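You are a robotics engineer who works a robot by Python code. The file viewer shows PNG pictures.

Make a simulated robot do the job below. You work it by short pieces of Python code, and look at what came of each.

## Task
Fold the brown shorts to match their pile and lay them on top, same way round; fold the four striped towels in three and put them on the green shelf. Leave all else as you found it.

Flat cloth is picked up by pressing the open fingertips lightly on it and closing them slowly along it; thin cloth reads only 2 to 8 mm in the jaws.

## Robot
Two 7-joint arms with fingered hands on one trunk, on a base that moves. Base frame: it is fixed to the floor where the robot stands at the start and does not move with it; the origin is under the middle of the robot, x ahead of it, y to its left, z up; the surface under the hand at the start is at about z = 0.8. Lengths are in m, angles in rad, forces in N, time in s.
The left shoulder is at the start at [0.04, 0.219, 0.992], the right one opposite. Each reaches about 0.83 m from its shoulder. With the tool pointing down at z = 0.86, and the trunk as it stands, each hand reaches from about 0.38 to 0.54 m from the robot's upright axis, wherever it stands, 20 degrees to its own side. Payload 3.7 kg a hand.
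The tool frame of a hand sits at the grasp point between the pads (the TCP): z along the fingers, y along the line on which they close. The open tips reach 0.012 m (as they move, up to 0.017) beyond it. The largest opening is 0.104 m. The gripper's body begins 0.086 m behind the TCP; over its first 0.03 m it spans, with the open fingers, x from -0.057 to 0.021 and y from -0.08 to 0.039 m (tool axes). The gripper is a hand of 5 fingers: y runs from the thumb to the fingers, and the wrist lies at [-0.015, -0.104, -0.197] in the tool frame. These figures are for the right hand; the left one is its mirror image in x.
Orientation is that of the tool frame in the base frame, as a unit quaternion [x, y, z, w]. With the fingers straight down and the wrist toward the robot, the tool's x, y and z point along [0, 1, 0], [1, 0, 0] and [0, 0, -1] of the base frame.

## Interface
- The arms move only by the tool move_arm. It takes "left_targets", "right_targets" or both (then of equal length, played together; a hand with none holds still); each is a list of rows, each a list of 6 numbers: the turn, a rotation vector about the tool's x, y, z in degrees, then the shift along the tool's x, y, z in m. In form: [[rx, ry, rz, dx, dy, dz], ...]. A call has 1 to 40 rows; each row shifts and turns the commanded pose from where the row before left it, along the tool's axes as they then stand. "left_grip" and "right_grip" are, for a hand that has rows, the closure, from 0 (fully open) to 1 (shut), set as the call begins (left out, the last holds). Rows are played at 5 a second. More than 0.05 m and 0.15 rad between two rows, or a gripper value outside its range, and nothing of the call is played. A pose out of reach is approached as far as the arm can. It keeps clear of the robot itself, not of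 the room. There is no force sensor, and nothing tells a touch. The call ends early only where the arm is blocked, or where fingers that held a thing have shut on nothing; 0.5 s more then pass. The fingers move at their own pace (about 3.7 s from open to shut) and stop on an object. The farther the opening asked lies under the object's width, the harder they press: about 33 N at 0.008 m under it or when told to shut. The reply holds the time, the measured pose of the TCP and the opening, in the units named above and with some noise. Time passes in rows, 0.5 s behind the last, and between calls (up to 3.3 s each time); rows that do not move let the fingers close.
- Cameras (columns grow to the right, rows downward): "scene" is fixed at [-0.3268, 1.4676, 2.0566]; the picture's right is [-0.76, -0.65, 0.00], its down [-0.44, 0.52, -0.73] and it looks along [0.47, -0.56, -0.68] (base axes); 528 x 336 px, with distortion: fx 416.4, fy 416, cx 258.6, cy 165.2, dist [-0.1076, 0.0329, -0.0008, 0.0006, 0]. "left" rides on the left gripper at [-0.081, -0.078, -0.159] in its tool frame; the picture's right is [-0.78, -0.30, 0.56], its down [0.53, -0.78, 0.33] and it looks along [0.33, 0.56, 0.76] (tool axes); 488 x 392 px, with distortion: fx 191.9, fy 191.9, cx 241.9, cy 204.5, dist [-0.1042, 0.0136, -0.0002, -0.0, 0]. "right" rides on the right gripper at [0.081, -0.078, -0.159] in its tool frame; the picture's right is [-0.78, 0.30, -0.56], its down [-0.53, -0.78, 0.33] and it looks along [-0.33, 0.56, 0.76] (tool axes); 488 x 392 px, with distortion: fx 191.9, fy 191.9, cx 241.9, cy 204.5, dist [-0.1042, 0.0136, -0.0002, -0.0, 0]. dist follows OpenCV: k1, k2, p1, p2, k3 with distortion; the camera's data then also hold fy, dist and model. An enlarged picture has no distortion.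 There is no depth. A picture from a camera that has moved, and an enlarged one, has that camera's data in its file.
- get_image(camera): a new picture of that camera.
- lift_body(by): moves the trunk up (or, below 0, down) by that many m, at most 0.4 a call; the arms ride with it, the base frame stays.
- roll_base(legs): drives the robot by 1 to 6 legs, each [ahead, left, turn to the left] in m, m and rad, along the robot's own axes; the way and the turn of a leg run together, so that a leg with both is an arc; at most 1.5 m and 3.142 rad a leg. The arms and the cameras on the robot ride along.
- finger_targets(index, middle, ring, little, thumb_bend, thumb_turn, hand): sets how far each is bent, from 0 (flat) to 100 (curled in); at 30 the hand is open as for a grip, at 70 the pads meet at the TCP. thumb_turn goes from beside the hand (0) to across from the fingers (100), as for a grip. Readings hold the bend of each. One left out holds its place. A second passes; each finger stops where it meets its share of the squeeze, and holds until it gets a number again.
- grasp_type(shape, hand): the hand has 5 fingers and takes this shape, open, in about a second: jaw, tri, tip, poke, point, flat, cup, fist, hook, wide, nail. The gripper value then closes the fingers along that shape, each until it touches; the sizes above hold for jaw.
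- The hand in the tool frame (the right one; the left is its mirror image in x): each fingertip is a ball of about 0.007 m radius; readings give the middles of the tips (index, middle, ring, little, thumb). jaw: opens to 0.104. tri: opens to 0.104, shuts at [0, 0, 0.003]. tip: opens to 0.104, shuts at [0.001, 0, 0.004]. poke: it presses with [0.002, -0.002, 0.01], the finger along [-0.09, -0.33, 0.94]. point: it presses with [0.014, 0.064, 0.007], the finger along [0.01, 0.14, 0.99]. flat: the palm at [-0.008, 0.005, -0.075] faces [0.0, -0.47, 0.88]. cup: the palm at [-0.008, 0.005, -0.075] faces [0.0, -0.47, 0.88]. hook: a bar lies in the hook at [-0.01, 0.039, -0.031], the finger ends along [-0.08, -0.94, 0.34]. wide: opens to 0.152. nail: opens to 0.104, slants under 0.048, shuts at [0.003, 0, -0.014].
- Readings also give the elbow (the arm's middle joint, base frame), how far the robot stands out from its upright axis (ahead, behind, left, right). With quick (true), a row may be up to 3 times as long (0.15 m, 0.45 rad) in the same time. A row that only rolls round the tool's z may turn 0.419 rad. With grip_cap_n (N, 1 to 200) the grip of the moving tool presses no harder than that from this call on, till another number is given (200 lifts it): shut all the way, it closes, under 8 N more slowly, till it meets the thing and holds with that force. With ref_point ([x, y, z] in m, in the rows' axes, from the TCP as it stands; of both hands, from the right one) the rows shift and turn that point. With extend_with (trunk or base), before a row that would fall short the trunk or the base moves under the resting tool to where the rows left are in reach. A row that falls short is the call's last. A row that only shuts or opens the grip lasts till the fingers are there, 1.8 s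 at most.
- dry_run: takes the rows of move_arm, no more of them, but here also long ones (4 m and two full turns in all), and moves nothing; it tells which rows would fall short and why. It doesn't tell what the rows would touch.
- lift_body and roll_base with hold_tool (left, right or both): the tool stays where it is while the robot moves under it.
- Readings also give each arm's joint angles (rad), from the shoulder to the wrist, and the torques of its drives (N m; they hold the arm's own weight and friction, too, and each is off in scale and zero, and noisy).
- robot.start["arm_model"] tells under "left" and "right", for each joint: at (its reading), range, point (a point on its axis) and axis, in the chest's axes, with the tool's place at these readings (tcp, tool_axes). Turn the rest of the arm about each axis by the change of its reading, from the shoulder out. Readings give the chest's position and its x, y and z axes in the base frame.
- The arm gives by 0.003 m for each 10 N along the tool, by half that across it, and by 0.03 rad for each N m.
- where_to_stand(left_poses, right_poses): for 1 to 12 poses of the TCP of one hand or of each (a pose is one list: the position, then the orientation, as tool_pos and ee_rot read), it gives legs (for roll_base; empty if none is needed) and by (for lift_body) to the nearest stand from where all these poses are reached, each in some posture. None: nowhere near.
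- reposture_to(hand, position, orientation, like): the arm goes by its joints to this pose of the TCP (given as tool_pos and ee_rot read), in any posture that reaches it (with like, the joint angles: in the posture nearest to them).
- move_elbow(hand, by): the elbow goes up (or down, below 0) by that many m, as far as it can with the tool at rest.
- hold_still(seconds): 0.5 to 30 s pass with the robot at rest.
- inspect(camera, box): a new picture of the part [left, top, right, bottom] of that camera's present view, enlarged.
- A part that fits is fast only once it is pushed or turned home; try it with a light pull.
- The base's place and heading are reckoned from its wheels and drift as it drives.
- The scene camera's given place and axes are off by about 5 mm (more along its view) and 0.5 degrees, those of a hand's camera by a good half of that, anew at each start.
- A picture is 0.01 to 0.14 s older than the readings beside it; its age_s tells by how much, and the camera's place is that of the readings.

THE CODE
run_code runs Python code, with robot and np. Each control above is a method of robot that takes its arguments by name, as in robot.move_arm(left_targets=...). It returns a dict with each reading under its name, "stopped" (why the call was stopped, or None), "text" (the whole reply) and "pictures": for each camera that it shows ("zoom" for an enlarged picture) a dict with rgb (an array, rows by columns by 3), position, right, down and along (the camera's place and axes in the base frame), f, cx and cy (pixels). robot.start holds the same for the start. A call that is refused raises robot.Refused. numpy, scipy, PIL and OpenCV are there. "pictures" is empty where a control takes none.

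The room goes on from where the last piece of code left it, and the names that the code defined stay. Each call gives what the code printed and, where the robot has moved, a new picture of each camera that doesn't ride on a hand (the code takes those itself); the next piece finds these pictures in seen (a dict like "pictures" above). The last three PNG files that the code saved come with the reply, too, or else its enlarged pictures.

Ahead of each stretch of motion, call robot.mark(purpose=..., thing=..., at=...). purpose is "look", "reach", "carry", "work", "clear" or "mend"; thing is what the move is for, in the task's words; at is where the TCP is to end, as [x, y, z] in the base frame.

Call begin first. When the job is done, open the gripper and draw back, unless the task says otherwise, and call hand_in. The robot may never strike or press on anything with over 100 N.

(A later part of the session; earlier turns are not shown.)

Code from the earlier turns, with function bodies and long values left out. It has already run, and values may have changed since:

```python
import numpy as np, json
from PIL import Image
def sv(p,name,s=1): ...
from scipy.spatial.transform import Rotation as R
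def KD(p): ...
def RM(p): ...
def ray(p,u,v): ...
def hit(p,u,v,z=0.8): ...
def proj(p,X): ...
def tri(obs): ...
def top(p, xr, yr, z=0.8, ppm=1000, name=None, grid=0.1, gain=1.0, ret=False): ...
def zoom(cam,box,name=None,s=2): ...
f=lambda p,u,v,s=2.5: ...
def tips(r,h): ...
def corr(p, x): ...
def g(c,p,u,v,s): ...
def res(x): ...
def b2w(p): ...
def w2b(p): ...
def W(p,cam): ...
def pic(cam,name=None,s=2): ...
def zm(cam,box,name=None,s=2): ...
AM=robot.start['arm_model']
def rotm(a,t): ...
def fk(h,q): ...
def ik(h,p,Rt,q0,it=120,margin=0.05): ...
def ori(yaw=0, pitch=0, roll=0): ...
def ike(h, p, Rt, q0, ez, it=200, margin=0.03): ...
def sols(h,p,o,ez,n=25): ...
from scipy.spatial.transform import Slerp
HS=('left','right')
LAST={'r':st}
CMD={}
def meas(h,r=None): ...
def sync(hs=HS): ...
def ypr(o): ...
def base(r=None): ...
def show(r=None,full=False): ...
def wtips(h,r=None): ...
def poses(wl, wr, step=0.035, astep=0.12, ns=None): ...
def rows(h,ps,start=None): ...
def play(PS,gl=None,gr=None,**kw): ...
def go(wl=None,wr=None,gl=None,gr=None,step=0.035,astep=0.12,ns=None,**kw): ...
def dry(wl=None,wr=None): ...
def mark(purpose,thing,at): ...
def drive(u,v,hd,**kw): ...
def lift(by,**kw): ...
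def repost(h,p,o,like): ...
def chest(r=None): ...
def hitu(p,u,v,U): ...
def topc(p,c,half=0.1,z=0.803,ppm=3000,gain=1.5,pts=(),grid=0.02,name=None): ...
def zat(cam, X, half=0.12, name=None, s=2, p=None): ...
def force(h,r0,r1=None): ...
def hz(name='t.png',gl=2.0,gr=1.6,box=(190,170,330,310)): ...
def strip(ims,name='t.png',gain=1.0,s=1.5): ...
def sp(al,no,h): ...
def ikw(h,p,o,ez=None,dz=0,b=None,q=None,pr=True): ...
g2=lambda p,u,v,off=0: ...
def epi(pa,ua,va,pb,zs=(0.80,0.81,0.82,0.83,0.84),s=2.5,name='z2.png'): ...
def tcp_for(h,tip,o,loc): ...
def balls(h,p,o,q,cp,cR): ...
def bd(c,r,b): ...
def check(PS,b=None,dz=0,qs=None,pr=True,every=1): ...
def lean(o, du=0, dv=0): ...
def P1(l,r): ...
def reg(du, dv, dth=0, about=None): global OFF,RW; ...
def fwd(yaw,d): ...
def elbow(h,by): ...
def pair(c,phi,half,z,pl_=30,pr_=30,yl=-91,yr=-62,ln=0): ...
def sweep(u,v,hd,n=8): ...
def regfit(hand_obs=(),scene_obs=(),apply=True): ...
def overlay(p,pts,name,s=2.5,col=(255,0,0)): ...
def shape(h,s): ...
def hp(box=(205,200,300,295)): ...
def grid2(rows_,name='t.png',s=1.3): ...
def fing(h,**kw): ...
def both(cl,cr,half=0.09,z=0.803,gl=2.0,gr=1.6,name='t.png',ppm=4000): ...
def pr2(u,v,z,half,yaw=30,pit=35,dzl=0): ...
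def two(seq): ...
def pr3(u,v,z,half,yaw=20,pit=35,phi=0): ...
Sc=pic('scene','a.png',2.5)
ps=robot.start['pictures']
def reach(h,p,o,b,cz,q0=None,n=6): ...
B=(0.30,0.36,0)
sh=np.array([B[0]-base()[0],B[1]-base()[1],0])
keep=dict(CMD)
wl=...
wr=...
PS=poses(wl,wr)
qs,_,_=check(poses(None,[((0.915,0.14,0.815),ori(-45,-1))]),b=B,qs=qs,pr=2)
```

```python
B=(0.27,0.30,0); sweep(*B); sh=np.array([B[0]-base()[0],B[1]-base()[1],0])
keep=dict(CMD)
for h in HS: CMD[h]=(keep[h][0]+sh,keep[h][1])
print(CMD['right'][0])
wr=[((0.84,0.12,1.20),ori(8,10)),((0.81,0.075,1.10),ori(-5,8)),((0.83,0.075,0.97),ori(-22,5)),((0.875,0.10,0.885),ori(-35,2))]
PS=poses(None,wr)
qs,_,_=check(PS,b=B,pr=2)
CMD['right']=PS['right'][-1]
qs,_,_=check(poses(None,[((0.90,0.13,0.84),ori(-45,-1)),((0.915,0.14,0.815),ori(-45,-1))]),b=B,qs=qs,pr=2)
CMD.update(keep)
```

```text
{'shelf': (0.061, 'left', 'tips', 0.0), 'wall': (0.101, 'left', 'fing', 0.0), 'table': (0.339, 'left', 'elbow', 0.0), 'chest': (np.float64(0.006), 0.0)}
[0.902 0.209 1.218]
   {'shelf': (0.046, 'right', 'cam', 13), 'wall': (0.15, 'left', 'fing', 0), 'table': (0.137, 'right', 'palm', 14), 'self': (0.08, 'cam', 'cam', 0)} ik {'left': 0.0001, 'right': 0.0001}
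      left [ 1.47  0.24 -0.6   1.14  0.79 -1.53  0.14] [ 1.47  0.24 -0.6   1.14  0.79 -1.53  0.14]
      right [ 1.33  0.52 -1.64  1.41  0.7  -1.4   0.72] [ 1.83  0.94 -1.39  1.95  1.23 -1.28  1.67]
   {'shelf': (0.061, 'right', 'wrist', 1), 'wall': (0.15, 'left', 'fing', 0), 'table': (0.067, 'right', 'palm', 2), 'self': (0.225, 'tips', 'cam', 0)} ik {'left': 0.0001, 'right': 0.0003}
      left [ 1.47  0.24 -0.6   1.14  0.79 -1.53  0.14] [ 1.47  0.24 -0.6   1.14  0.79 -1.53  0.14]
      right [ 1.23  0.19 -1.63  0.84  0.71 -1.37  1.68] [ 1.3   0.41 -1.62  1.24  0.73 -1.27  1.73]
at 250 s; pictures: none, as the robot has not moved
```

```python
mark('reach','white striped towel',(0.875,0.10,0.885))
drive(*B); show()
wr=[((0.84,0.12,1.20),ori(8,10)),((0.81,0.075,1.10),ori(-5,8)),((0.83,0.075,0.97),ori(-22,5))]
check(poses(None,wr))
go(None,wr,gr=0.65); show()
Rw=pic('right'); Lw=pic('left')
strip([Lw['rgb'],Rw['rgb']],'a.png',1.1)
zR=zat('right',(0.98,0.04,0.81),0.15); zL=zat('left',(0.98,0.04,0.81),0.15)
a=top(zR,(0.82,1.14),(-0.13,0.21),z=0.81,ppm=2200,grid=0.05,gain=0.95)
b=top(zL,(0.82,1.14),(-0.13,0.21),z=0.81,ppm=2200,grid=0.05,gain=1.1)
Image.fromarray(np.hstack([b,a])).save('b.png')
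```

```text
t 253.0 stopped None base [ 0.264  0.301 -0.068] chest z 1.2132
  left [0.93  0.41  1.218] ypr [-22.5  10.3   0.2] open 0.042 err [0. 0. 0.] elb [0.615 0.585 1.199] q [ 1.47  0.25 -0.59  1.16  0.8  -1.53  0.14]
  right [0.897 0.208 1.219] ypr [13.4 10.2 -0.1] open 0.0431 err [0. 0. 0.] elb [ 0.583 -0.046  1.295] q [ 1.84  0.47 -1.39  1.35  1.23 -1.26  0.69]
   {'shelf': (0.062, 'left', 'tips', 11), 'wall': (0.154, 'left', 'fing', 0), 'table': (0.222, 'right', 'palm', 11), 'self': (0.079, 'cam', 'cam', 0)} ik {'left': 0.0, 'right': 0.0}
t 256.0 stopped None base [ 0.264  0.301 -0.068] chest z 1.2135
  left [0.93  0.41  1.218] ypr [-22.5  10.3   0. ] open 0.042 err [-0.1  0.5  0. ] elb [0.615 0.585 1.199] q [ 1.47  0.25 -0.59  1.16  0.8  -1.53  0.14]
  right [0.829 0.075 0.969] ypr [-21.7   5.   -0.1] open 0.035 err [-0.7  0.3 -0.7] elb [ 0.539 -0.131  1.188] q [ 1.46  0.79 -1.61  1.81  0.73 -1.39  1.51]
at 256 s; pictures: scene, a.png, b.png
```

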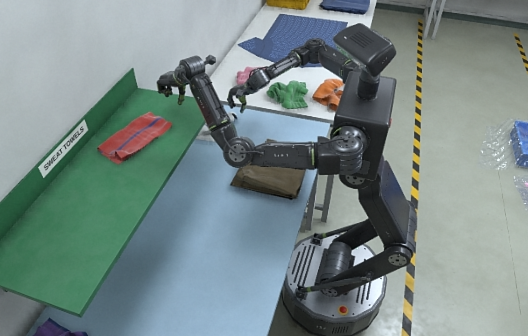

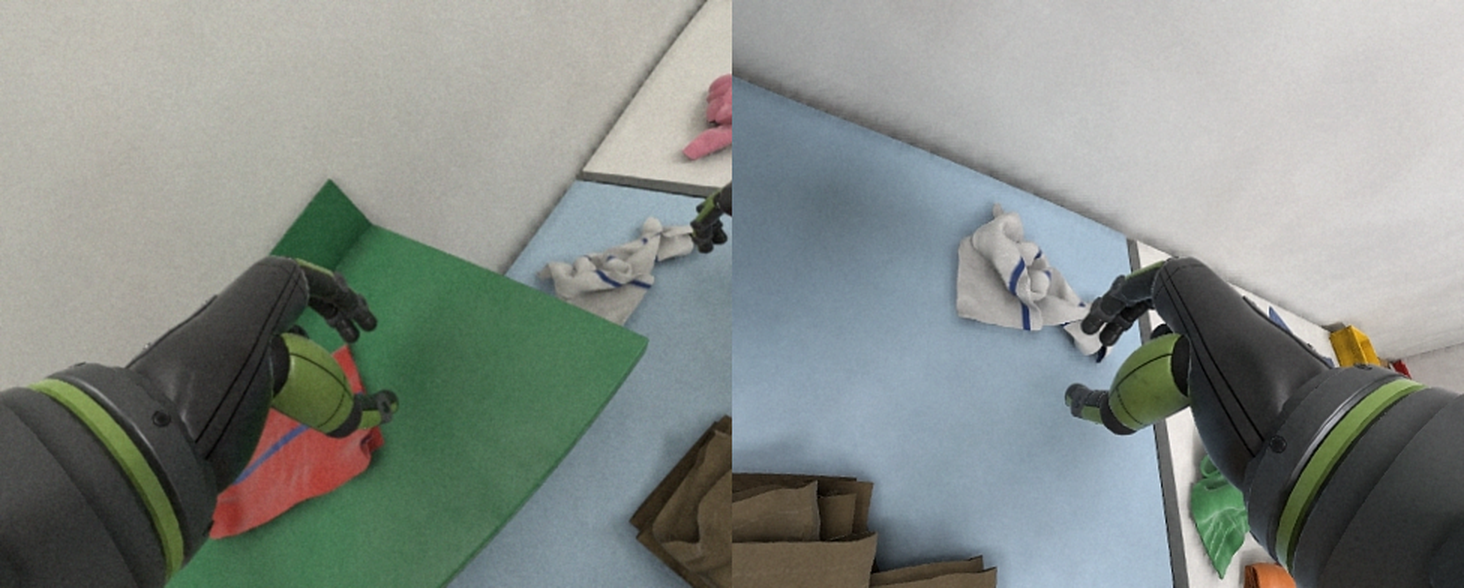

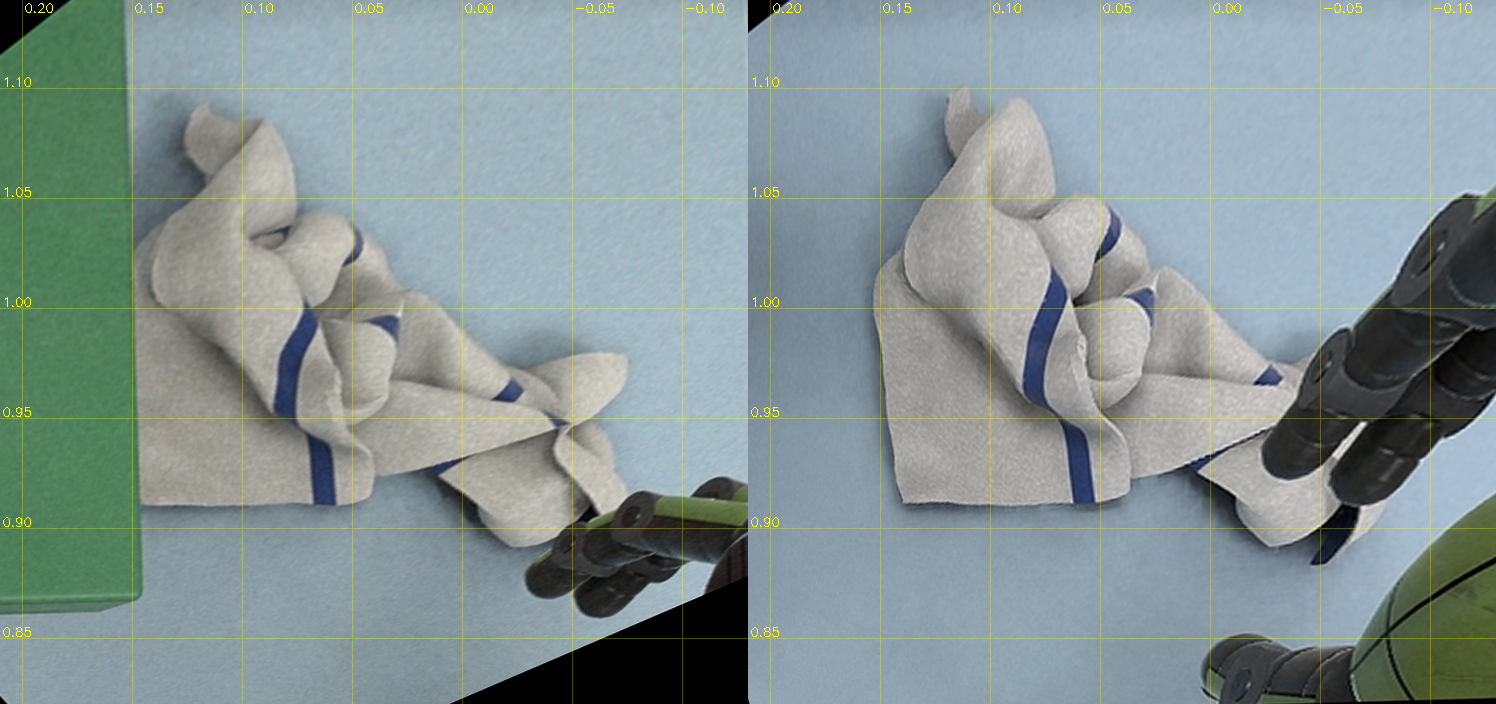

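```python
C1=np.array([0.914,0.139]); d=np.array([np.cos(np.radians(-42)),np.sin(np.radians(-42))])
T=C1+d*0.028
mark('reach','white striped towel',(*T,0.811))
wr=[((0.885,0.105,0.895),ori(-35,2)),((*T,0.845),ori(-42,-1))]
check(poses(None,wr),pr=2)
go(None,wr,gr=0.7,ns=[0,4]); show()
print(wtips('right').round(3))
both(None,T,half=0.07,z=0.805,gr=1.0,ppm=5000)
Rw=pic('right'); 
```

```text
{'shelf': (0.04, 'right', 'cam', 1), 'wall': (0.154, 'left', 'fing', 0), 'table': (0.097, 'right', 'palm', 5), 'self': (0.215, 'tips', 'cam', 3)} ik {'left': 0.0, 'right': 0.0001}
      left [ 1.46  0.25 -0.59  1.16  0.8  -1.53  0.14] [ 1.46  0.25 -0.59  1.16  0.8  -1.53  0.14]
      right [ 1.28  0.21 -1.62  0.8   0.71 -1.4   1.54] [ 1.42  0.68 -1.6   1.67  0.77 -1.23  1.64]
t 258.2 stopped None base [ 0.264  0.301 -0.068] chest z 1.2135
  left [0.931 0.411 1.218] ypr [-22.5  10.3   0. ] open 0.042 err [ 0.3  1.5 -0.4] elb [0.615 0.585 1.199] q [ 1.47  0.25 -0.59  1.16  0.8  -1.53  0.14]
  right [0.935 0.122 0.845] ypr [-41.8  -1.    0. ] open 0.0305 err [ 0.6  1.3 -0.2] elb [0.603 0.032 1.123] q [ 1.28  0.21 -1.58  0.81  0.76 -1.23  1.54]
[[0.958 0.112 0.84 ]
 [0.946 0.1   0.84 ]
 [0.915 0.107 0.9  ]
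 [0.907 0.099 0.906]
 [0.918 0.137 0.842]]
at 258 s; pictures: scene, t.png
```

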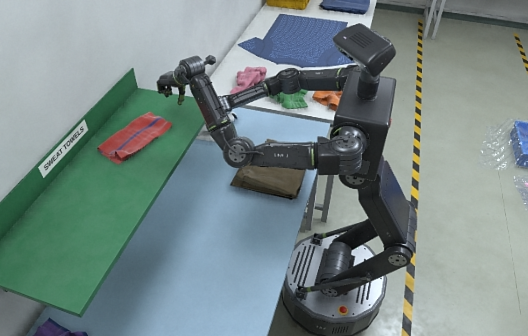

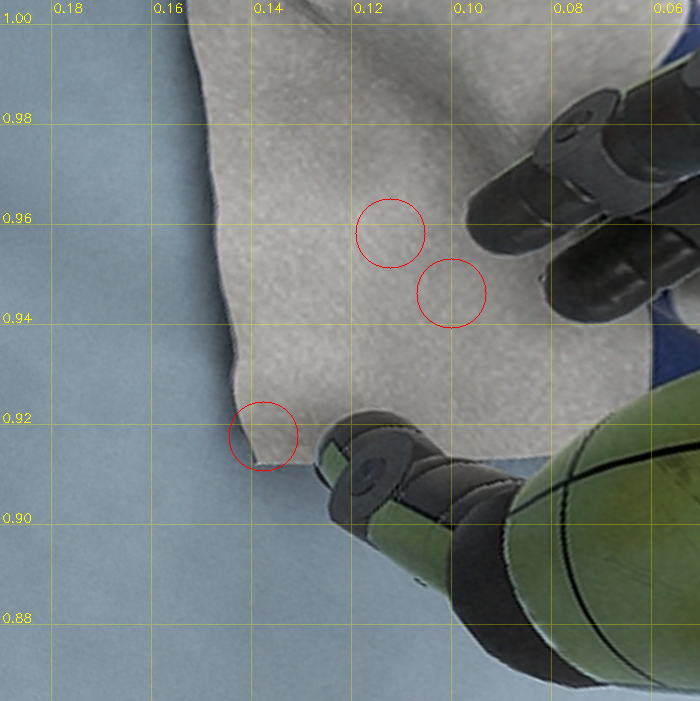

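```python
T=T+[0.001,-0.004]
r0=LAST['r']
go(None,[((*T,0.822),None),((*T,0.811),None)],ns=[2,3]); show(); print(force('right',r0).round(1),wtips('right').round(3))
```

```text
t 259.7 stopped None base [ 0.264  0.301 -0.068] chest z 1.2134
  left [0.93  0.412 1.218] ypr [-22.5  10.3   0. ] open 0.042 err [-0.4  1.9  0. ] elb [0.615 0.585 1.199] q [ 1.47  0.25 -0.59  1.16  0.8  -1.53  0.14]
  right [0.937 0.116 0.815] ypr [-41.9  -0.7   0.1] open 0.0308 err [1.4 0.1 3.6] elb [0.599 0.045 1.107] q [ 1.23  0.17 -1.58  0.69  0.73 -1.15  1.52]
[ 0.6 -0.6  6.5] [[0.959 0.108 0.81 ]
 [0.948 0.095 0.811]
 [0.916 0.102 0.869]
 [0.908 0.095 0.876]
 [0.919 0.132 0.812]]
at 260 s; pictures: scene
```

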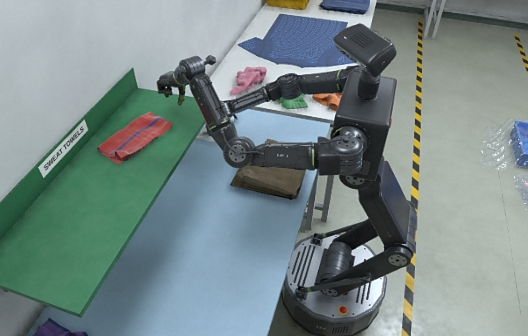

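```python
go(None,[(None,None)],gr=1.0,ns=[7]); show()
mark('carry','white striped towel',(0.74,0.05,1.36))
go(None,[((T[0]-0.008,T[1]-0.003,0.845),ori(-40,3))],ns=[3]); show()
z_=zm('right',(130,170,330,330)); Image.fromarray(z_['rgb']).resize((z_['rgb'].shape[1]*2,z_['rgb'].shape[0]*2),Image.LANCZOS).save('t.png')
```

```text
t 262.7 stopped None base [ 0.264  0.301 -0.068] chest z 1.2134
  left [0.93  0.412 1.218] ypr [-22.5  10.3   0. ] open 0.042 err [-0.  2.  0.] elb [0.615 0.585 1.199] q [ 1.47  0.25 -0.59  1.16  0.8  -1.53  0.14]
  right [0.937 0.117 0.815] ypr [-41.8  -0.9   0.2] open 0.0 err [1.5 0.9 3.7] elb [0.599 0.045 1.107] q [ 1.23  0.17 -1.58  0.69  0.73 -1.15  1.52]
t 263.9 stopped None base [ 0.264  0.301 -0.068] chest z 1.2137
  left [0.931 0.411 1.218] ypr [-22.5  10.3   0. ] open 0.042 err [ 0.6  1.2 -0.5] elb [0.615 0.585 1.199] q [ 1.47  0.25 -0.59  1.16  0.8  -1.53  0.14]
  right [0.928 0.113 0.845] ypr [-39.9   2.8  -0.1] open 0.0 err [ 0.5  0.1 -0.3] elb [0.6   0.011 1.123] q [ 1.28  0.28 -1.64  0.95  0.69 -1.24  1.62]
at 264 s; pictures: scene, t.png
```

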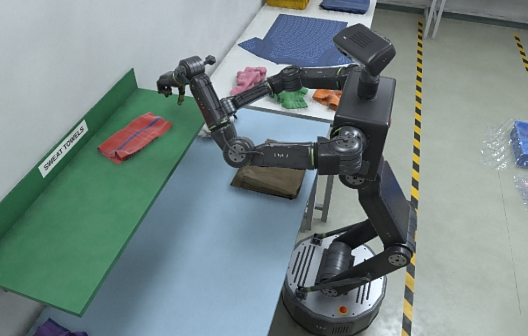

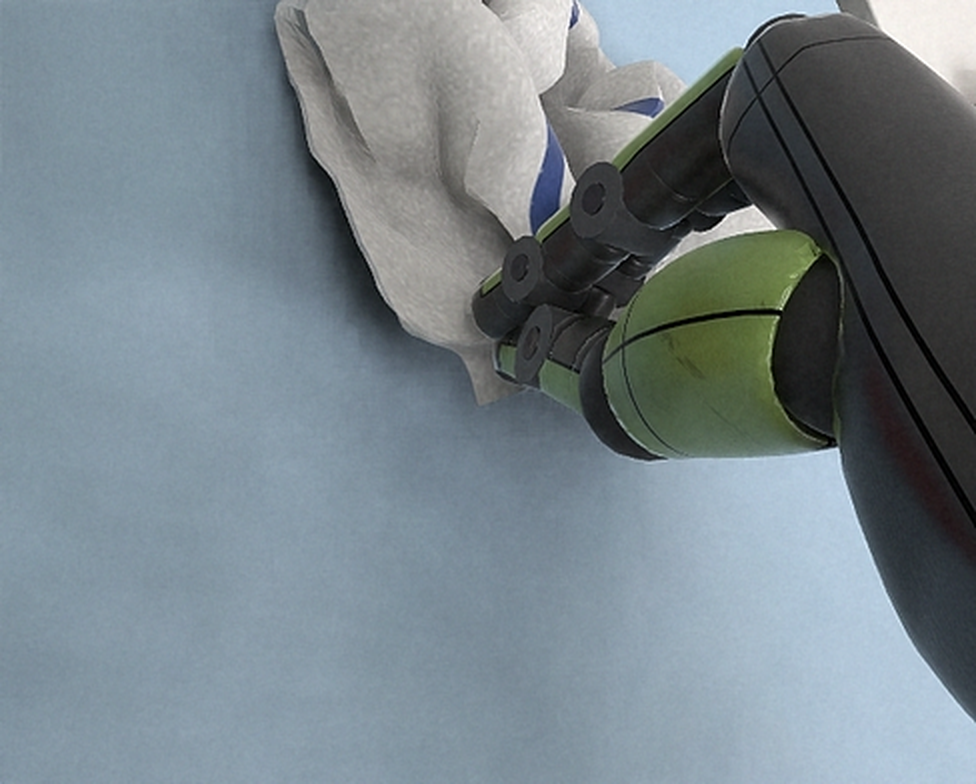

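```python
wr=[((0.875,0.07,0.915),ori(-25,10)),((0.84,0.045,1.03),ori(-8,22)),((0.815,0.05,1.17),ori(8,35)),((0.79,0.09,1.30),ori(20,45)),((0.77,0.15,1.39),ori(26,52))]
PS=poses(None,wr,step=0.03)
check(PS,pr=2); dry(None,wr)
```

```text
{'shelf': (0.062, 'left', 'tips', 22), 'wall': (0.154, 'left', 'fing', 0), 'table': (0.114, 'right', 'palm', 0), 'self': (0.19, 'cam', 'tips', 22)} ik {'left': 0.0, 'right': 0.0001}
      left [ 1.46  0.25 -0.59  1.16  0.8  -1.53  0.14] [ 1.46  0.25 -0.59  1.16  0.8  -1.53  0.14]
      right [ 1.3   0.39 -1.69  1.15  0.48 -1.28  0.91] [ 2.07  1.23 -1.36  2.16  1.04 -0.77  1.65]
every row is in reach
at 264 s; pictures: scene
```

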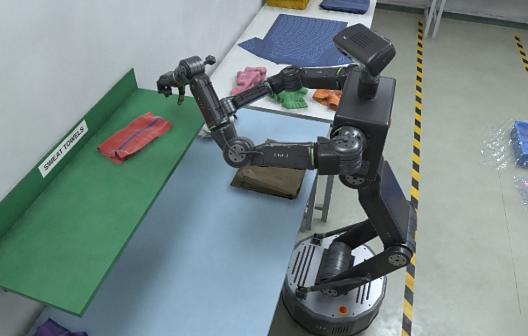

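```python
mark('carry','white striped towel',(0.77,0.15,1.39))
play(PS); show()
Sc=pic('scene'); Lw=pic('left'); Rw=pic('right')
strip([Lw['rgb'],Rw['rgb']],'a.png',1.1)
zm('scene',(150,0,330,200),'b.png',2)
```

```text
t 269.5 stopped None base [ 0.264  0.301 -0.068] chest z 1.2133
  left [0.93  0.41  1.218] ypr [-22.5  10.3   0. ] open 0.042 err [ 0.2  0.3 -0.2] elb [0.615 0.585 1.199] q [ 1.47  0.25 -0.59  1.15  0.8  -1.53  0.14]
  right [0.77 0.15 1.39] ypr [26.  51.9  0. ] open 0.0 err [ 0.1  0.4 -0.3] elb [ 0.451 -0.188  1.297] q [ 2.05  1.06 -1.34  2.06  1.05 -0.81  0.92]
at 270 s; pictures: scene, a.png, b.png
```

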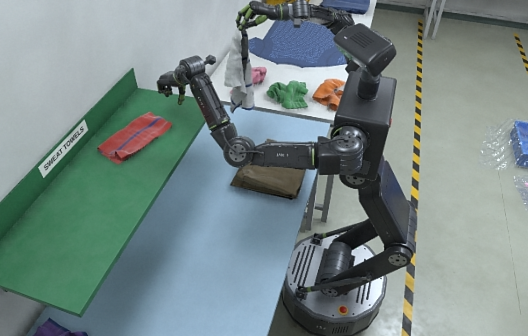

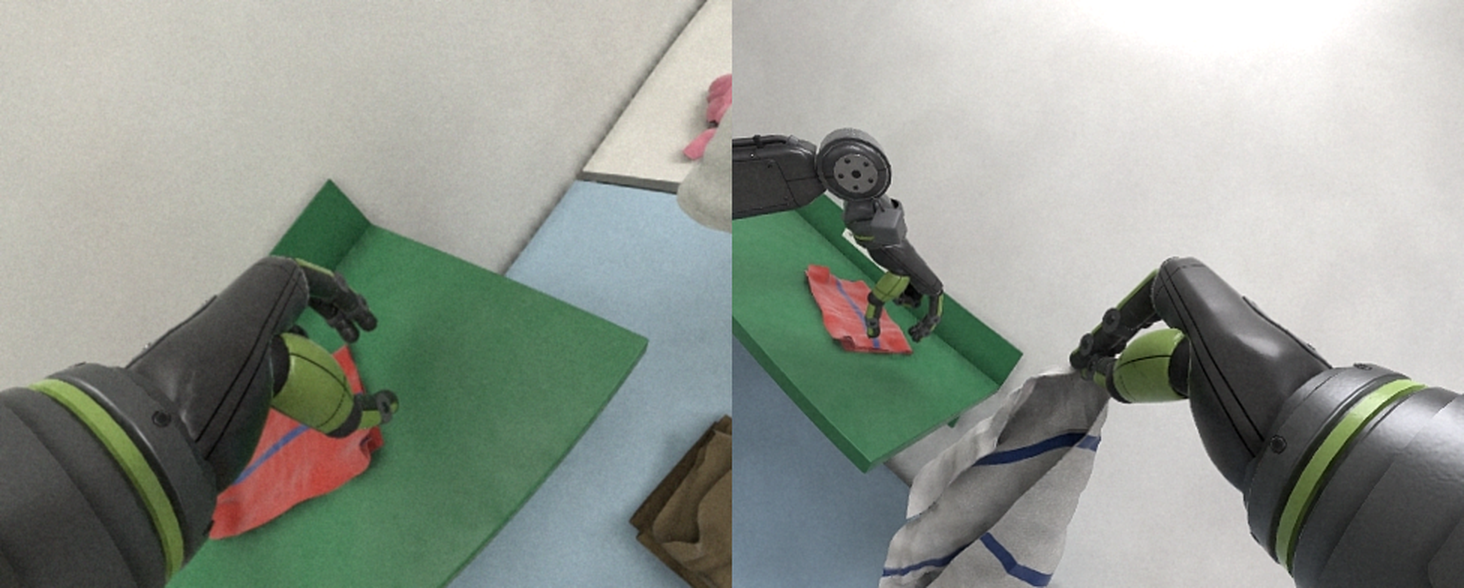

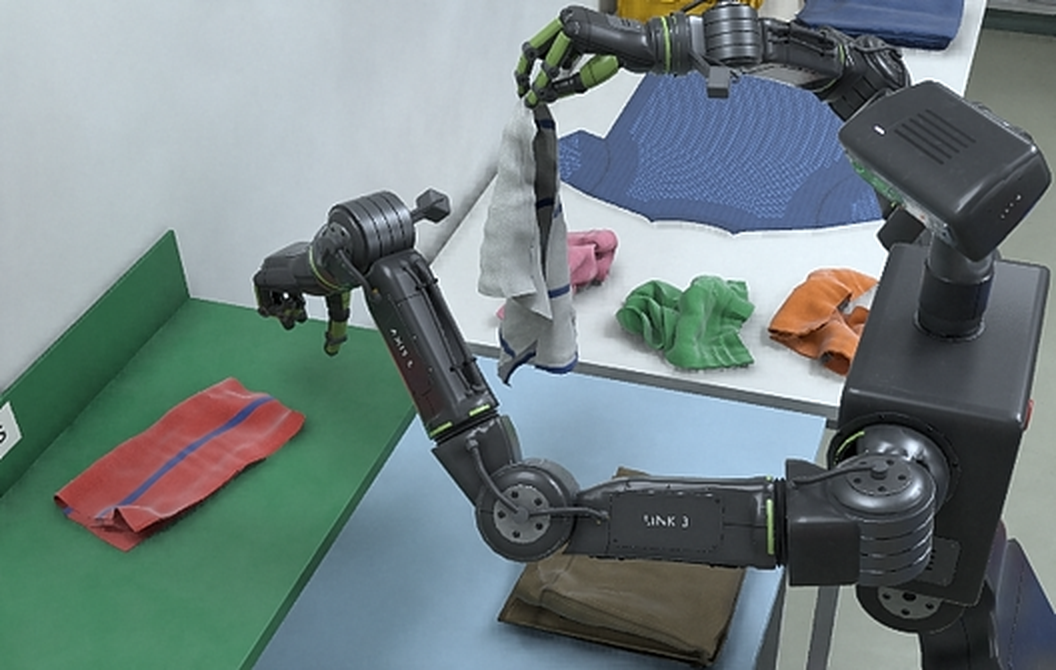

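```python
sweep(0.0,0.80,0)
mark('carry','white striped towel',(0.51,0.65,1.39))
drive(0.0,0.80,0); show()
Sc=pic('scene'); Lw=pic('left'); Rw=pic('right')
strip([Lw['rgb'],Rw['rgb']],'a.png',1.1)
print(proj(Sc,[CMD['right'][0],CMD['right'][0]-[0,0,0.46]]))
```

```text
{'shelf': (0.062, 'left', 'tips', 0.375), 'wall': (0.154, 'left', 'fing', 0.0), 'table': (0.339, 'left', 'elbow', 0.75), 'chest': (np.float64(0.061), 0.0)}
t 273.9 stopped None base [ 0.009  0.808 -0.527] chest z 1.2135
  left [0.677 0.919 1.218] ypr [-22.8  10.3   0. ] open 0.042 err [0. 0. 0.] elb [0.363 1.094 1.199] q [ 1.47  0.25 -0.59  1.15  0.8  -1.53  0.14]
  right [0.515 0.66  1.389] ypr [25.7 51.9  0.1] open 0.0 err [0. 0. 0.] elb [0.195 0.322 1.297] q [ 2.05  1.06 -1.34  2.06  1.04 -0.81  0.92]
[[266.444 123.575]
 [265.196 232.099]]
at 274 s; pictures: scene, a.png
```

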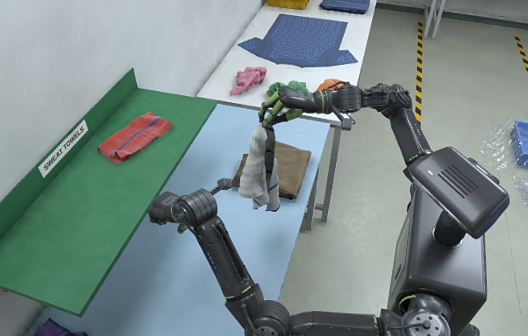

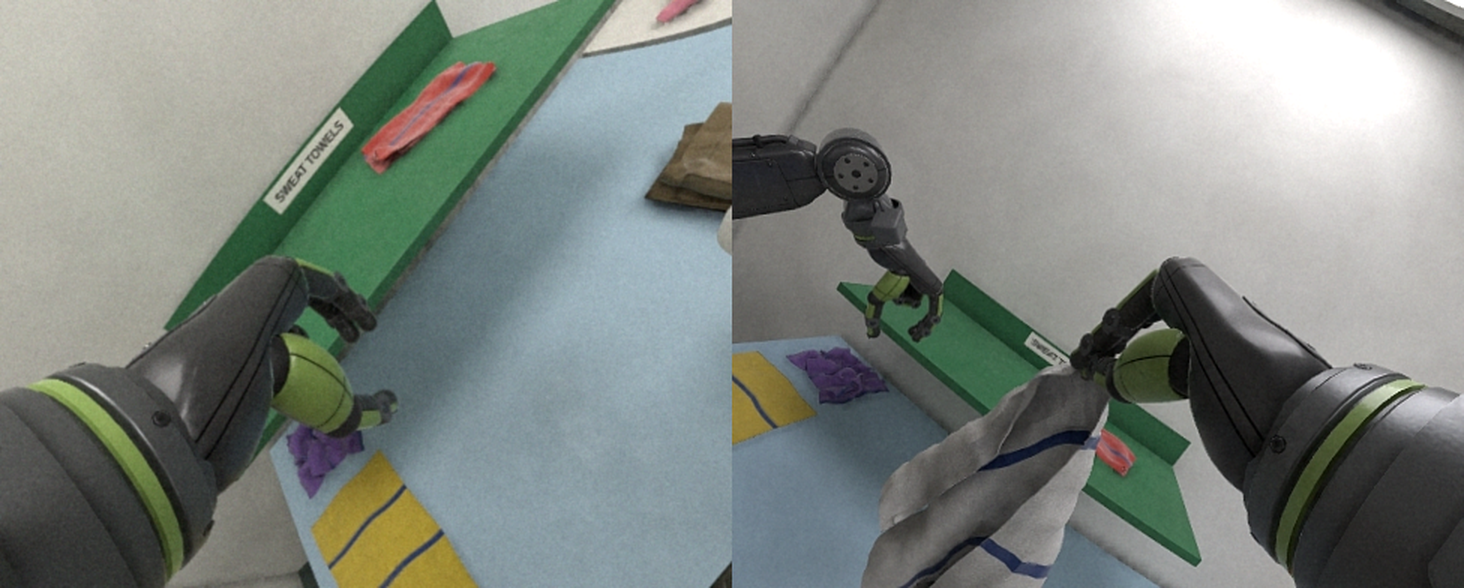

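```python
zS=zm('scene',(205,110,325,220),'a.png',2)
zR=zm('right',(60,230,270,392),'b.png',2)
print(zS['rgb'].shape,zR['rgb'].shape)
```

```text
(335, 528, 3) (392, 488, 3)
at 278 s; pictures: a.png, b.png
```

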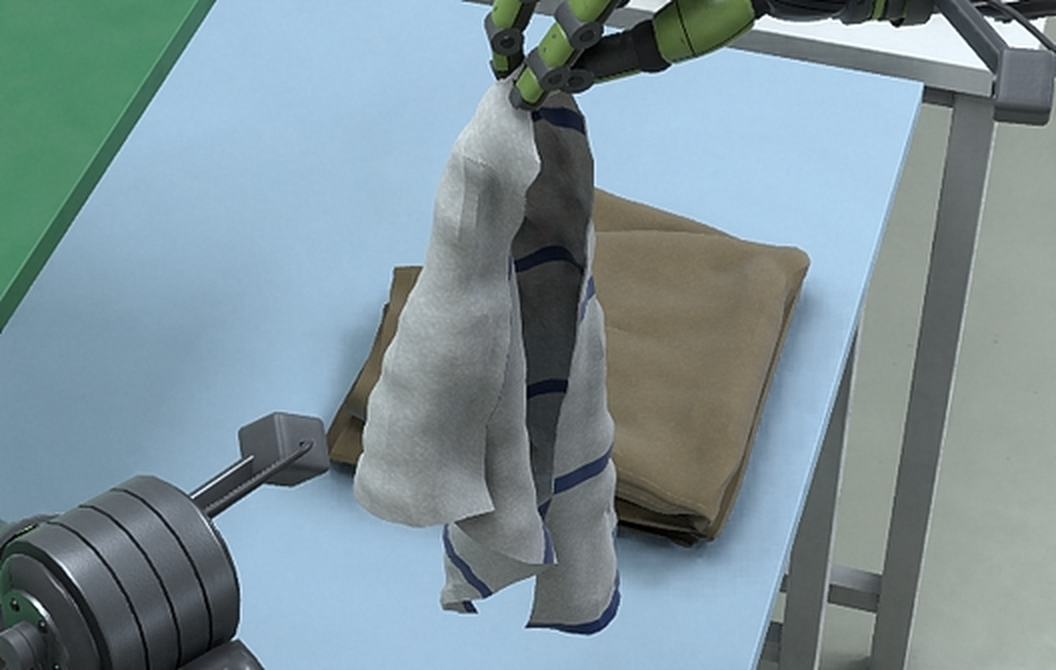

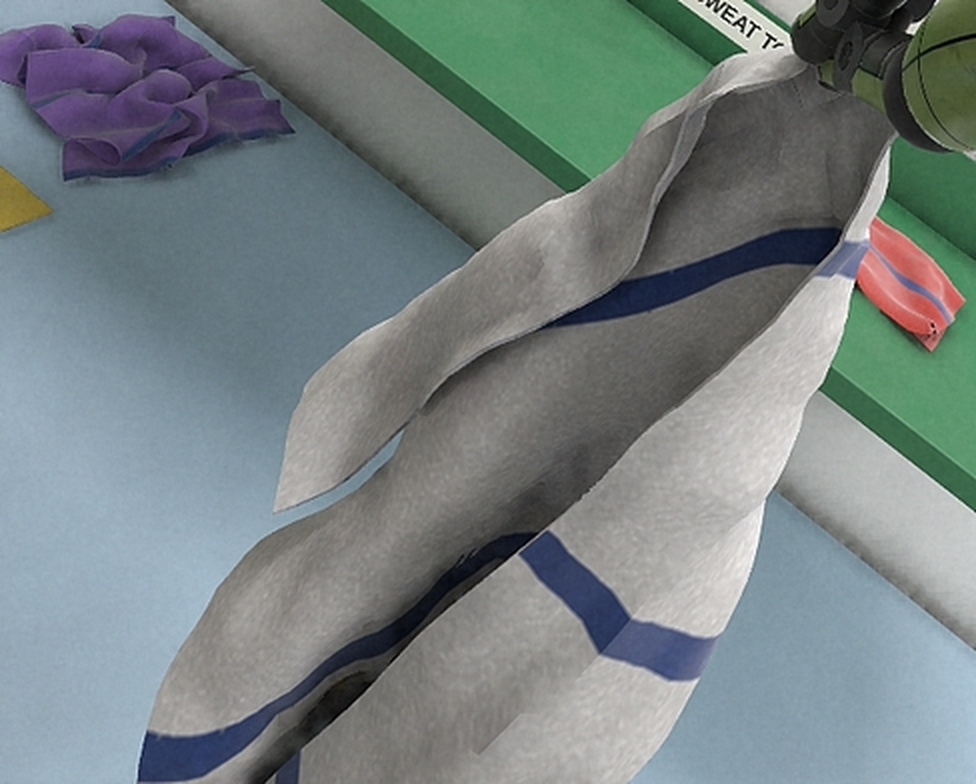

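```python
C2,e=tri([f(zS,494,511,2),f(zR,273,513,2)]); print(C2,e)
print(wtips('right').round(3))
print(proj(zS,wtips('right')[[0,1,4]])*2)
# stripe end on the body fold
print(tri([f(zS,548,548,2),f(zR,143,760,2)]))
print(tri([f(zS,585,128,2),f(zR,825,262,2)]))
def curve3(pa,A,pb,Bp,s=2):
    # match points A in picture pa to a polyline Bp in picture pb
    Bp=np.array(Bp,float); t=np.linspace(0,len(Bp)-1,200); Bi=np.stack([np.interp(t,range(len(Bp)),Bp[:,k]) for k in (0,1)],1)
    out=[]
    for a in A:
        rs=[tri([f(pa,*a,s),f(pb,*b,s)]) for b in Bi]; k=int(np.argmin([r[1][0] for r in rs])); out.append(rs[k][0]); print(a,Bi[k].round(),rs[k][0].round(3),round(rs[k][1][0],4))
    return np.array(out)
curve3(zS,[(487,470),(490,420),(505,370),(510,300)],zR,[(273,513),(340,484),(400,428),(440,385),(500,347),(560,318),(630,272),(660,200)])
```

```text
[0.519 0.715 1.178] [0.0012819899187509938, 0.0012819899187508977]
[[0.512 0.667 1.385]
 [0.524 0.655 1.39 ]
 [0.477 0.614 1.426]
 [0.478 0.601 1.428]
 [0.515 0.656 1.383]]
[[539.074 101.301]
 [519.903  70.783]
 [537.633  88.744]]
(array([0.495, 0.698, 1.138]), [0.00084045521599355, 0.0008404552159935051])
(array([0.5  , 0.632, 1.345]), [0.0012454700424258428, 0.0012454700424258409])
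(487, 470) [337. 485.] [0.524 0.705 1.192] 0.0001
(490, 420) [406. 422.] [0.524 0.699 1.22 ] 0.0
(505, 370) [465. 369.] [0.519 0.693 1.248] 0.0
(510, 300) [567. 313.] [0.521 0.679 1.278] 0.0002
at 278 s; pictures: none, as the robot has not moved
```

```python
curve3(zS,[(470,518),(445,524),(420,527)],zR,[(273,513),(283,465),(295,410),(305,383),(340,352)])
def side(h,head,dip=0,tilt=0):
    # fingers pointing along heading 'head' (deg), dipped down by 'dip'; closing line level, fingers outside, index on top
    a=np.radians(head); z=np.array([np.cos(a),np.sin(a),0]); s=1 if h=='left' else -1
    y=s*np.array([-np.sin(a),np.cos(a),0]); x=np.cross(y,z)
    o=R.from_matrix(np.stack([x,y,z],1))
    return o*R.from_euler('y',s*dip,degrees=True)*R.from_euler('z',tilt,degrees=True)
oS=side('left',-35); print(oS.as_matrix().round(2), side('left',-35,20).as_matrix().round(2))
pR=CMD['right'][0]
mid=Slerp([0,1],R.concatenate([CMD['left'][1],oS]))(0.6)
wl=[((0.585,0.875,1.20),mid),((0.515,0.765,1.19),oS)]
wr=[(pR+[0.02,0,0],ori(8,50)),(pR+[0.035,0,0],ori(-5,48))]
PS=poses(wl,wr); print(len(PS['left']))
qs,_,_=check(PS,pr=2); dry(wl,wr)
print({h:qs[h].round(2) for h in HS})
```

```text
(470, 518) [277. 494.] [0.528 0.72  1.173] 0.0
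(445, 524) [287. 446.] [0.538 0.729 1.175] 0.0
(420, 527) [300. 398.] [0.547 0.737 1.179] 0.0
[[ 0.    0.57  0.82]
 [ 0.    0.82 -0.57]
 [-1.    0.   -0.  ]] [[-0.28  0.57  0.77]
 [ 0.2   0.82 -0.54]
 [-0.94  0.   -0.34]]
17
   {'shelf': (0.137, 'left', 'tips', 0), 'wall': (0.418, 'left', 'fing', 0), 'table': (0.178, 'left', 'elbow', 11), 'self': (0.11, 'cam', 'cam', 14)} ik {'left': 0.0001, 'right': 0.0003}
      left [ 0.36 -0.3  -0.72  1.28 -0.89 -1.52  0.26] [ 1.39  0.33 -0.35  2.19  0.78 -1.2   2.02]
      right [ 2.05  0.71 -1.44  1.97  0.74 -1.48  0.96] [ 2.15  1.04 -1.34  2.07  1.01 -0.85  1.29]
every row is in reach
{'left': array([ 0.36, -0.3 , -0.72,  2.11, -0.89, -1.2 ,  2.02]), 'right': array([ 2.15,  0.71, -1.44,  1.97,  0.74, -1.48,  1.29])}
at 280 s; pictures: scene
```

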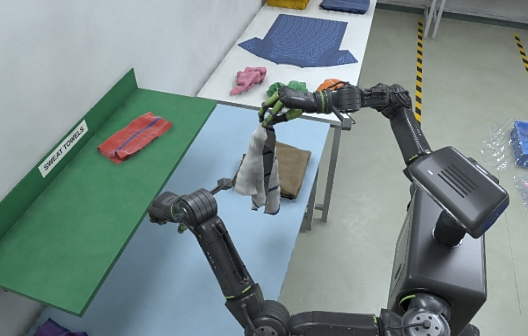

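```python
pin=np.array([0.517,0.659,1.385])
def c2_after(p,yaw):
    return np.array(p)+[0.002,0,-0.004]+R.from_euler('z',yaw-25.7,degrees=True).apply(C2-pin)
for (p,yaw,pit,head) in [((0.58,0.70,1.37),-30,48,-28),((0.58,0.70,1.33),-30,40,-28),((0.60,0.72,1.37),-25,48,-22),((0.60,0.68,1.37),-40,45,-38)]:
    oS=side('left',head); c=c2_after(p,yaw); zt=oS.apply([0,0,1])
    mid=Slerp([0,1],R.concatenate([CMD['left'][1],oS]))(0.6)
    wl=[((0.60,0.90,1.19),mid),(c-0.07*zt+[0,0,0.015],oS),(c+0.02*zt+[0,0,0.015],oS)]
    wr=[((pR+np.array(p))/2,ori((26+yaw)/2,50)),(p,ori(yaw,pit)),(p,None)]
    print(p,yaw,c.round(3)); PS=poses(wl,wr); qs,_,_=check(PS,pr=2); print({h:qs[h].round(2) for h in HS})
```

```text
(0.58, 0.7, 1.37) -30 [0.629 0.73  1.159]
   {'shelf': (0.136, 'left', 'tips', 0), 'wall': (0.417, 'left', 'fing', 0), 'table': (0.179, 'left', 'elbow', 11), 'self': (0.072, 'cam', 'wrist', 15)} ik {'left': 0.0001, 'right': 0.0}
      left [ 0.43 -0.35 -0.65  1.28 -1.03 -1.51  0.26] [ 1.39  0.35 -0.33  2.1   0.78 -1.12  2.43]
      right [ 2.05  0.29 -1.58  1.64  0.61 -1.9   0.99] [ 2.15  1.03 -1.34  2.08  0.98 -0.87  1.48]
{'left': array([ 0.71, -0.35, -0.65,  1.46, -0.98, -1.13,  2.43]), 'right': array([ 2.15,  0.29, -1.58,  1.64,  0.61, -1.9 ,  1.48])}
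(0.58, 0.7, 1.33) -30 [0.629 0.73  1.119]
   {'shelf': (0.136, 'left', 'tips', 0), 'wall': (0.417, 'left', 'fing', 0), 'table': (0.18, 'left', 'elbow', 10), 'self': (0.082, 'cam', 'cam', 12)} ik {'left': 0.0001, 'right': 0.0}
      left [ 0.32 -0.35 -0.64  1.28 -1.11 -1.51  0.26] [ 1.39  0.35 -0.33  2.1   0.78 -1.01  2.51]
      right [ 2.05  0.3  -1.55  1.64  0.63 -1.91  1.  ] [ 2.09  1.03 -1.34  2.1   0.97 -0.87  1.51]
{'left': array([ 0.63, -0.35, -0.64,  1.42, -1.07, -1.05,  2.51]), 'right': array([ 2.09,  0.3 , -1.55,  1.64,  0.7 , -1.91,  1.51])}
(0.6, 0.72, 1.37) -25 [0.646 0.754 1.159]
   {'shelf': (0.134, 'left', 'tips', 20), 'wall': (0.416, 'left', 'fing', 0), 'table': (0.179, 'left', 'elbow', 12), 'self': (0.073, 'cam', 'wrist', 16)} ik {'left': 0.0002, 'right': 0.0}
      left [ 0.48 -0.35 -0.64  1.28 -1.11 -1.51  0.26] [ 1.39  0.35 -0.37  2.09  0.78 -1.17  2.49]
      right [ 2.05  0.27 -1.57  1.59  0.59 -1.79  0.99] [ 2.12  1.03 -1.34  2.06  0.98 -0.86  1.45]
{'left': array([ 0.75, -0.35, -0.62,  1.38, -1.05, -1.17,  2.49]), 'right': array([ 2.12,  0.27, -1.57,  1.59,  0.59, -1.79,  1.45])}
(0.6, 0.68, 1.37) -40 [0.654 0.702 1.159]
   {'shelf': (0.127, 'left', 'tips', 19), 'wall': (0.416, 'left', 'fing', 0), 'table': (0.178, 'left', 'elbow', 11), 'self': (0.081, 'cam', 'wrist', 15)} ik {'left': 0.0001, 'right': 0.0}
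      left [ 0.47 -0.35 -0.59  1.27 -0.84 -1.51  0.25] [ 1.4   0.35 -0.27  2.05  0.79 -0.93  2.38]
      right [ 2.05  0.21 -1.61  1.43  0.62 -1.95  1.  ] [ 2.14  1.03 -1.34  2.07  0.97 -0.88  1.46]
{'left': array([ 0.76, -0.35, -0.59,  1.37, -0.84, -0.93,  2.38]), 'right': array([ 2.13,  0.21, -1.61,  1.43,  0.62, -1.95,  1.46])}
at 280 s; pictures: none, as the robot has not moved
```

```python
p=(0.575,0.725,1.375); yaw=-30; oS=side('left',-28,0,20); c=c2_after(p,yaw); zt=oS.apply([0,0,1])
mid=Slerp([0,1],R.concatenate([CMD['left'][1],oS]))(0.6)
wl=[((0.60,0.90,1.19),mid),(c-0.075*zt+[0,0,0.015],oS)]
wr=[((pR+np.array(p))/2,ori((26+yaw)/2,50)),(p,ori(yaw,48))]
PS=poses(wl,wr); check(PS,pr=2); dry(wl,wr); print(c)
mark('reach','white striped towel',c)
play(PS,gl=0.65); show()
```

```text
{'shelf': (0.136, 'left', 'tips', 0), 'wall': (0.419, 'left', 'fing', 0), 'table': (0.182, 'left', 'elbow', 9), 'self': (0.101, 'cam', 'wrist', 12)} ik {'left': 0.0002, 'right': 0.0}
      left [ 0.27 -0.35 -0.55  1.31 -1.14 -1.5   0.26] [ 1.38  0.37 -0.34  2.12  0.78 -0.78  1.9 ]
      right [ 2.06  0.21 -1.58  1.59  0.64 -1.92  1.  ] [ 2.16  1.02 -1.34  2.08  0.97 -0.88  1.49]
every row is in reach
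[0.624 0.755 1.164]
t 283.1 stopped None base [ 0.009  0.808 -0.527] chest z 1.2132
  left [0.558 0.79  1.178] ypr [ 61.8  20.1 -89.8] open 0.0347 err [-0.3 -0.1 -0.6] elb [0.213 0.99  0.942] q [ 0.49 -0.08 -0.77  1.96 -1.03 -1.12  2.11]
  right [0.575 0.725 1.375] ypr [-30.3  48.2  -0.1] open 0.0 err [ 0.  -0.2 -0.3] elb [0.308 0.539 1.388] q [ 2.16  0.22 -1.58  1.59  0.63 -1.92  1.49]
at 283 s; pictures: scene
```

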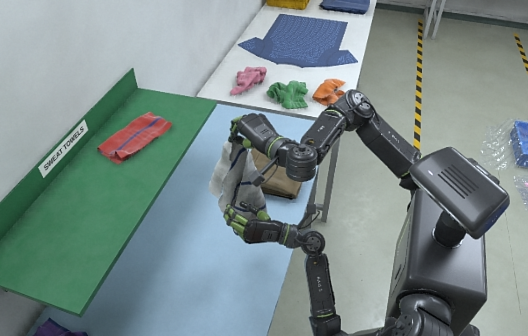

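```python
Sc=pic('scene'); Lw=pic('left'); Rw=pic('right')
strip([Lw['rgb'],Rw['rgb']],'t.png',1.2)
cc=proj(Sc,c)[0]
zS=zm('scene',(cc[0]-50,cc[1]-45,cc[0]+50,cc[1]+35),'a.png',2)
cc=proj(Lw,c)[0]; print(cc)
zL=zm('left',(cc[0]-80,cc[1]-70,cc[0]+80,cc[1]+70),'b.png',2)
```

```text
[266.638 259.202]
at 284 s; pictures: t.png, a.png, b.png
```

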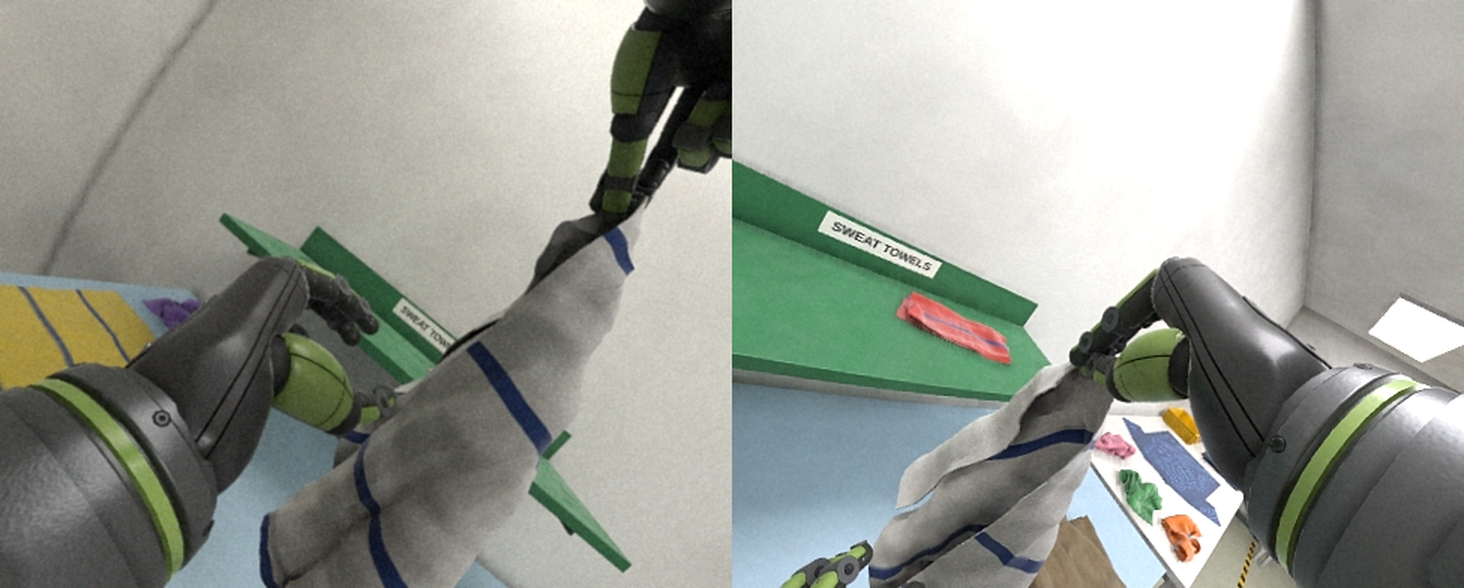

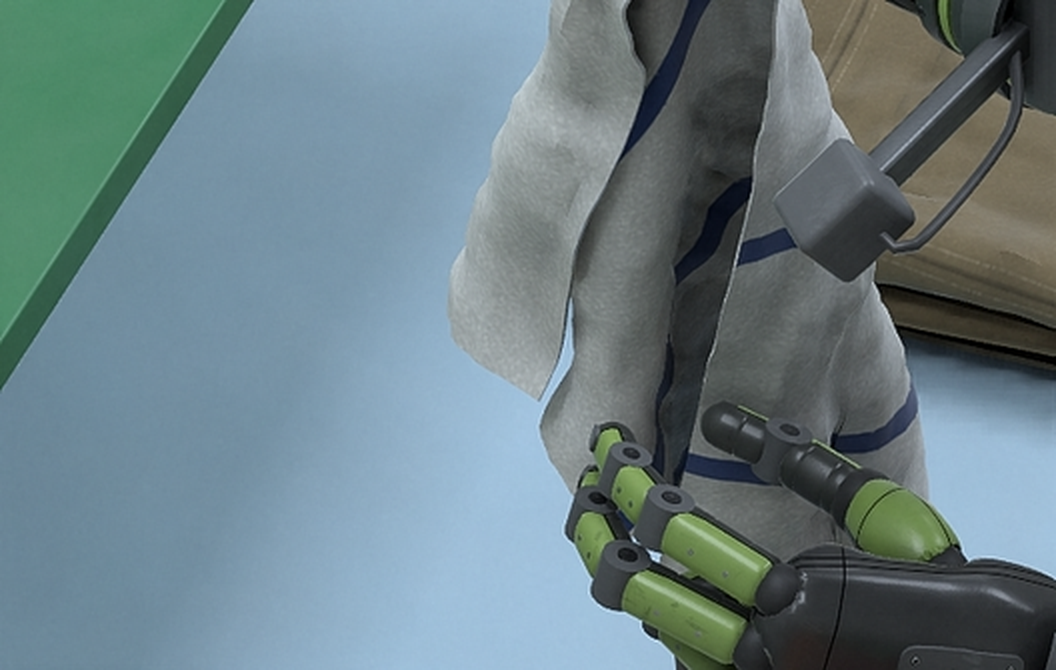

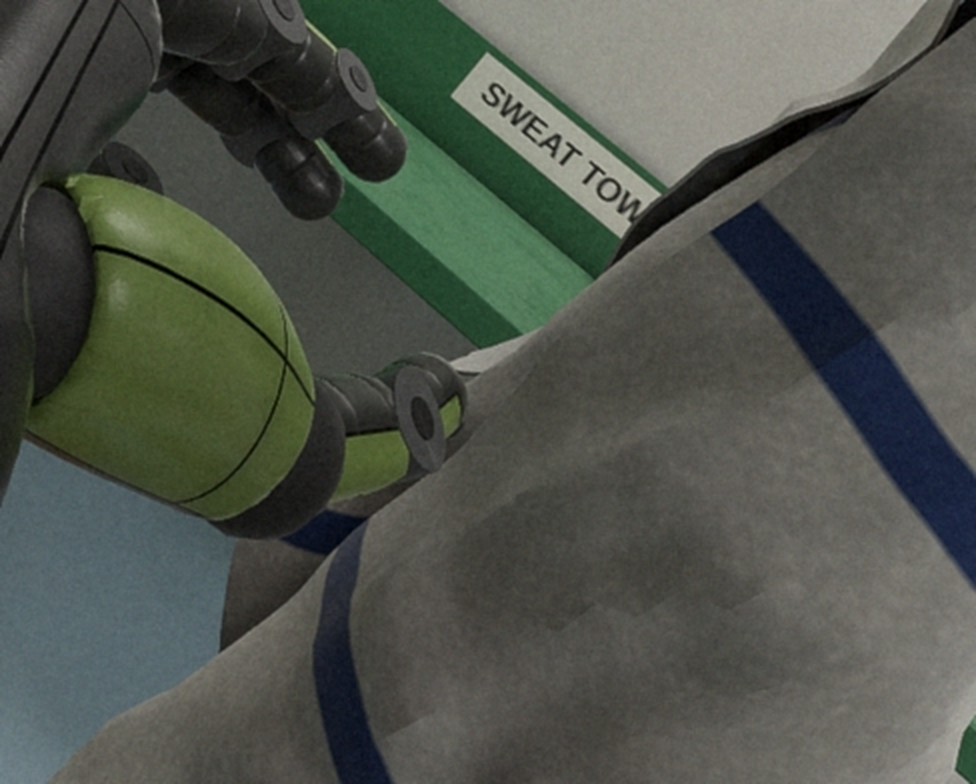

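```python
zR=zm('right',(40,280,190,392),'a.png',2)
zS=zm('scene',(205,160,265,225),'b.png',2)
print(wtips('left').round(3)); print(proj(zR,wtips('left')[[0,1,4]])*2, proj(zS,wtips('left')[[0,1,4]])*2)
```

```text
[[0.571 0.807 1.195]
 [0.573 0.812 1.178]
 [0.51  0.818 1.152]
 [0.506 0.824 1.142]
 [0.549 0.768 1.169]]
[[243.05  630.796]
 [148.93  702.782]
 [464.319 777.058]] [[482.655 506.186]
 [471.314 557.823]
 [611.708 479.603]]
at 286 s; pictures: a.png, b.png
```

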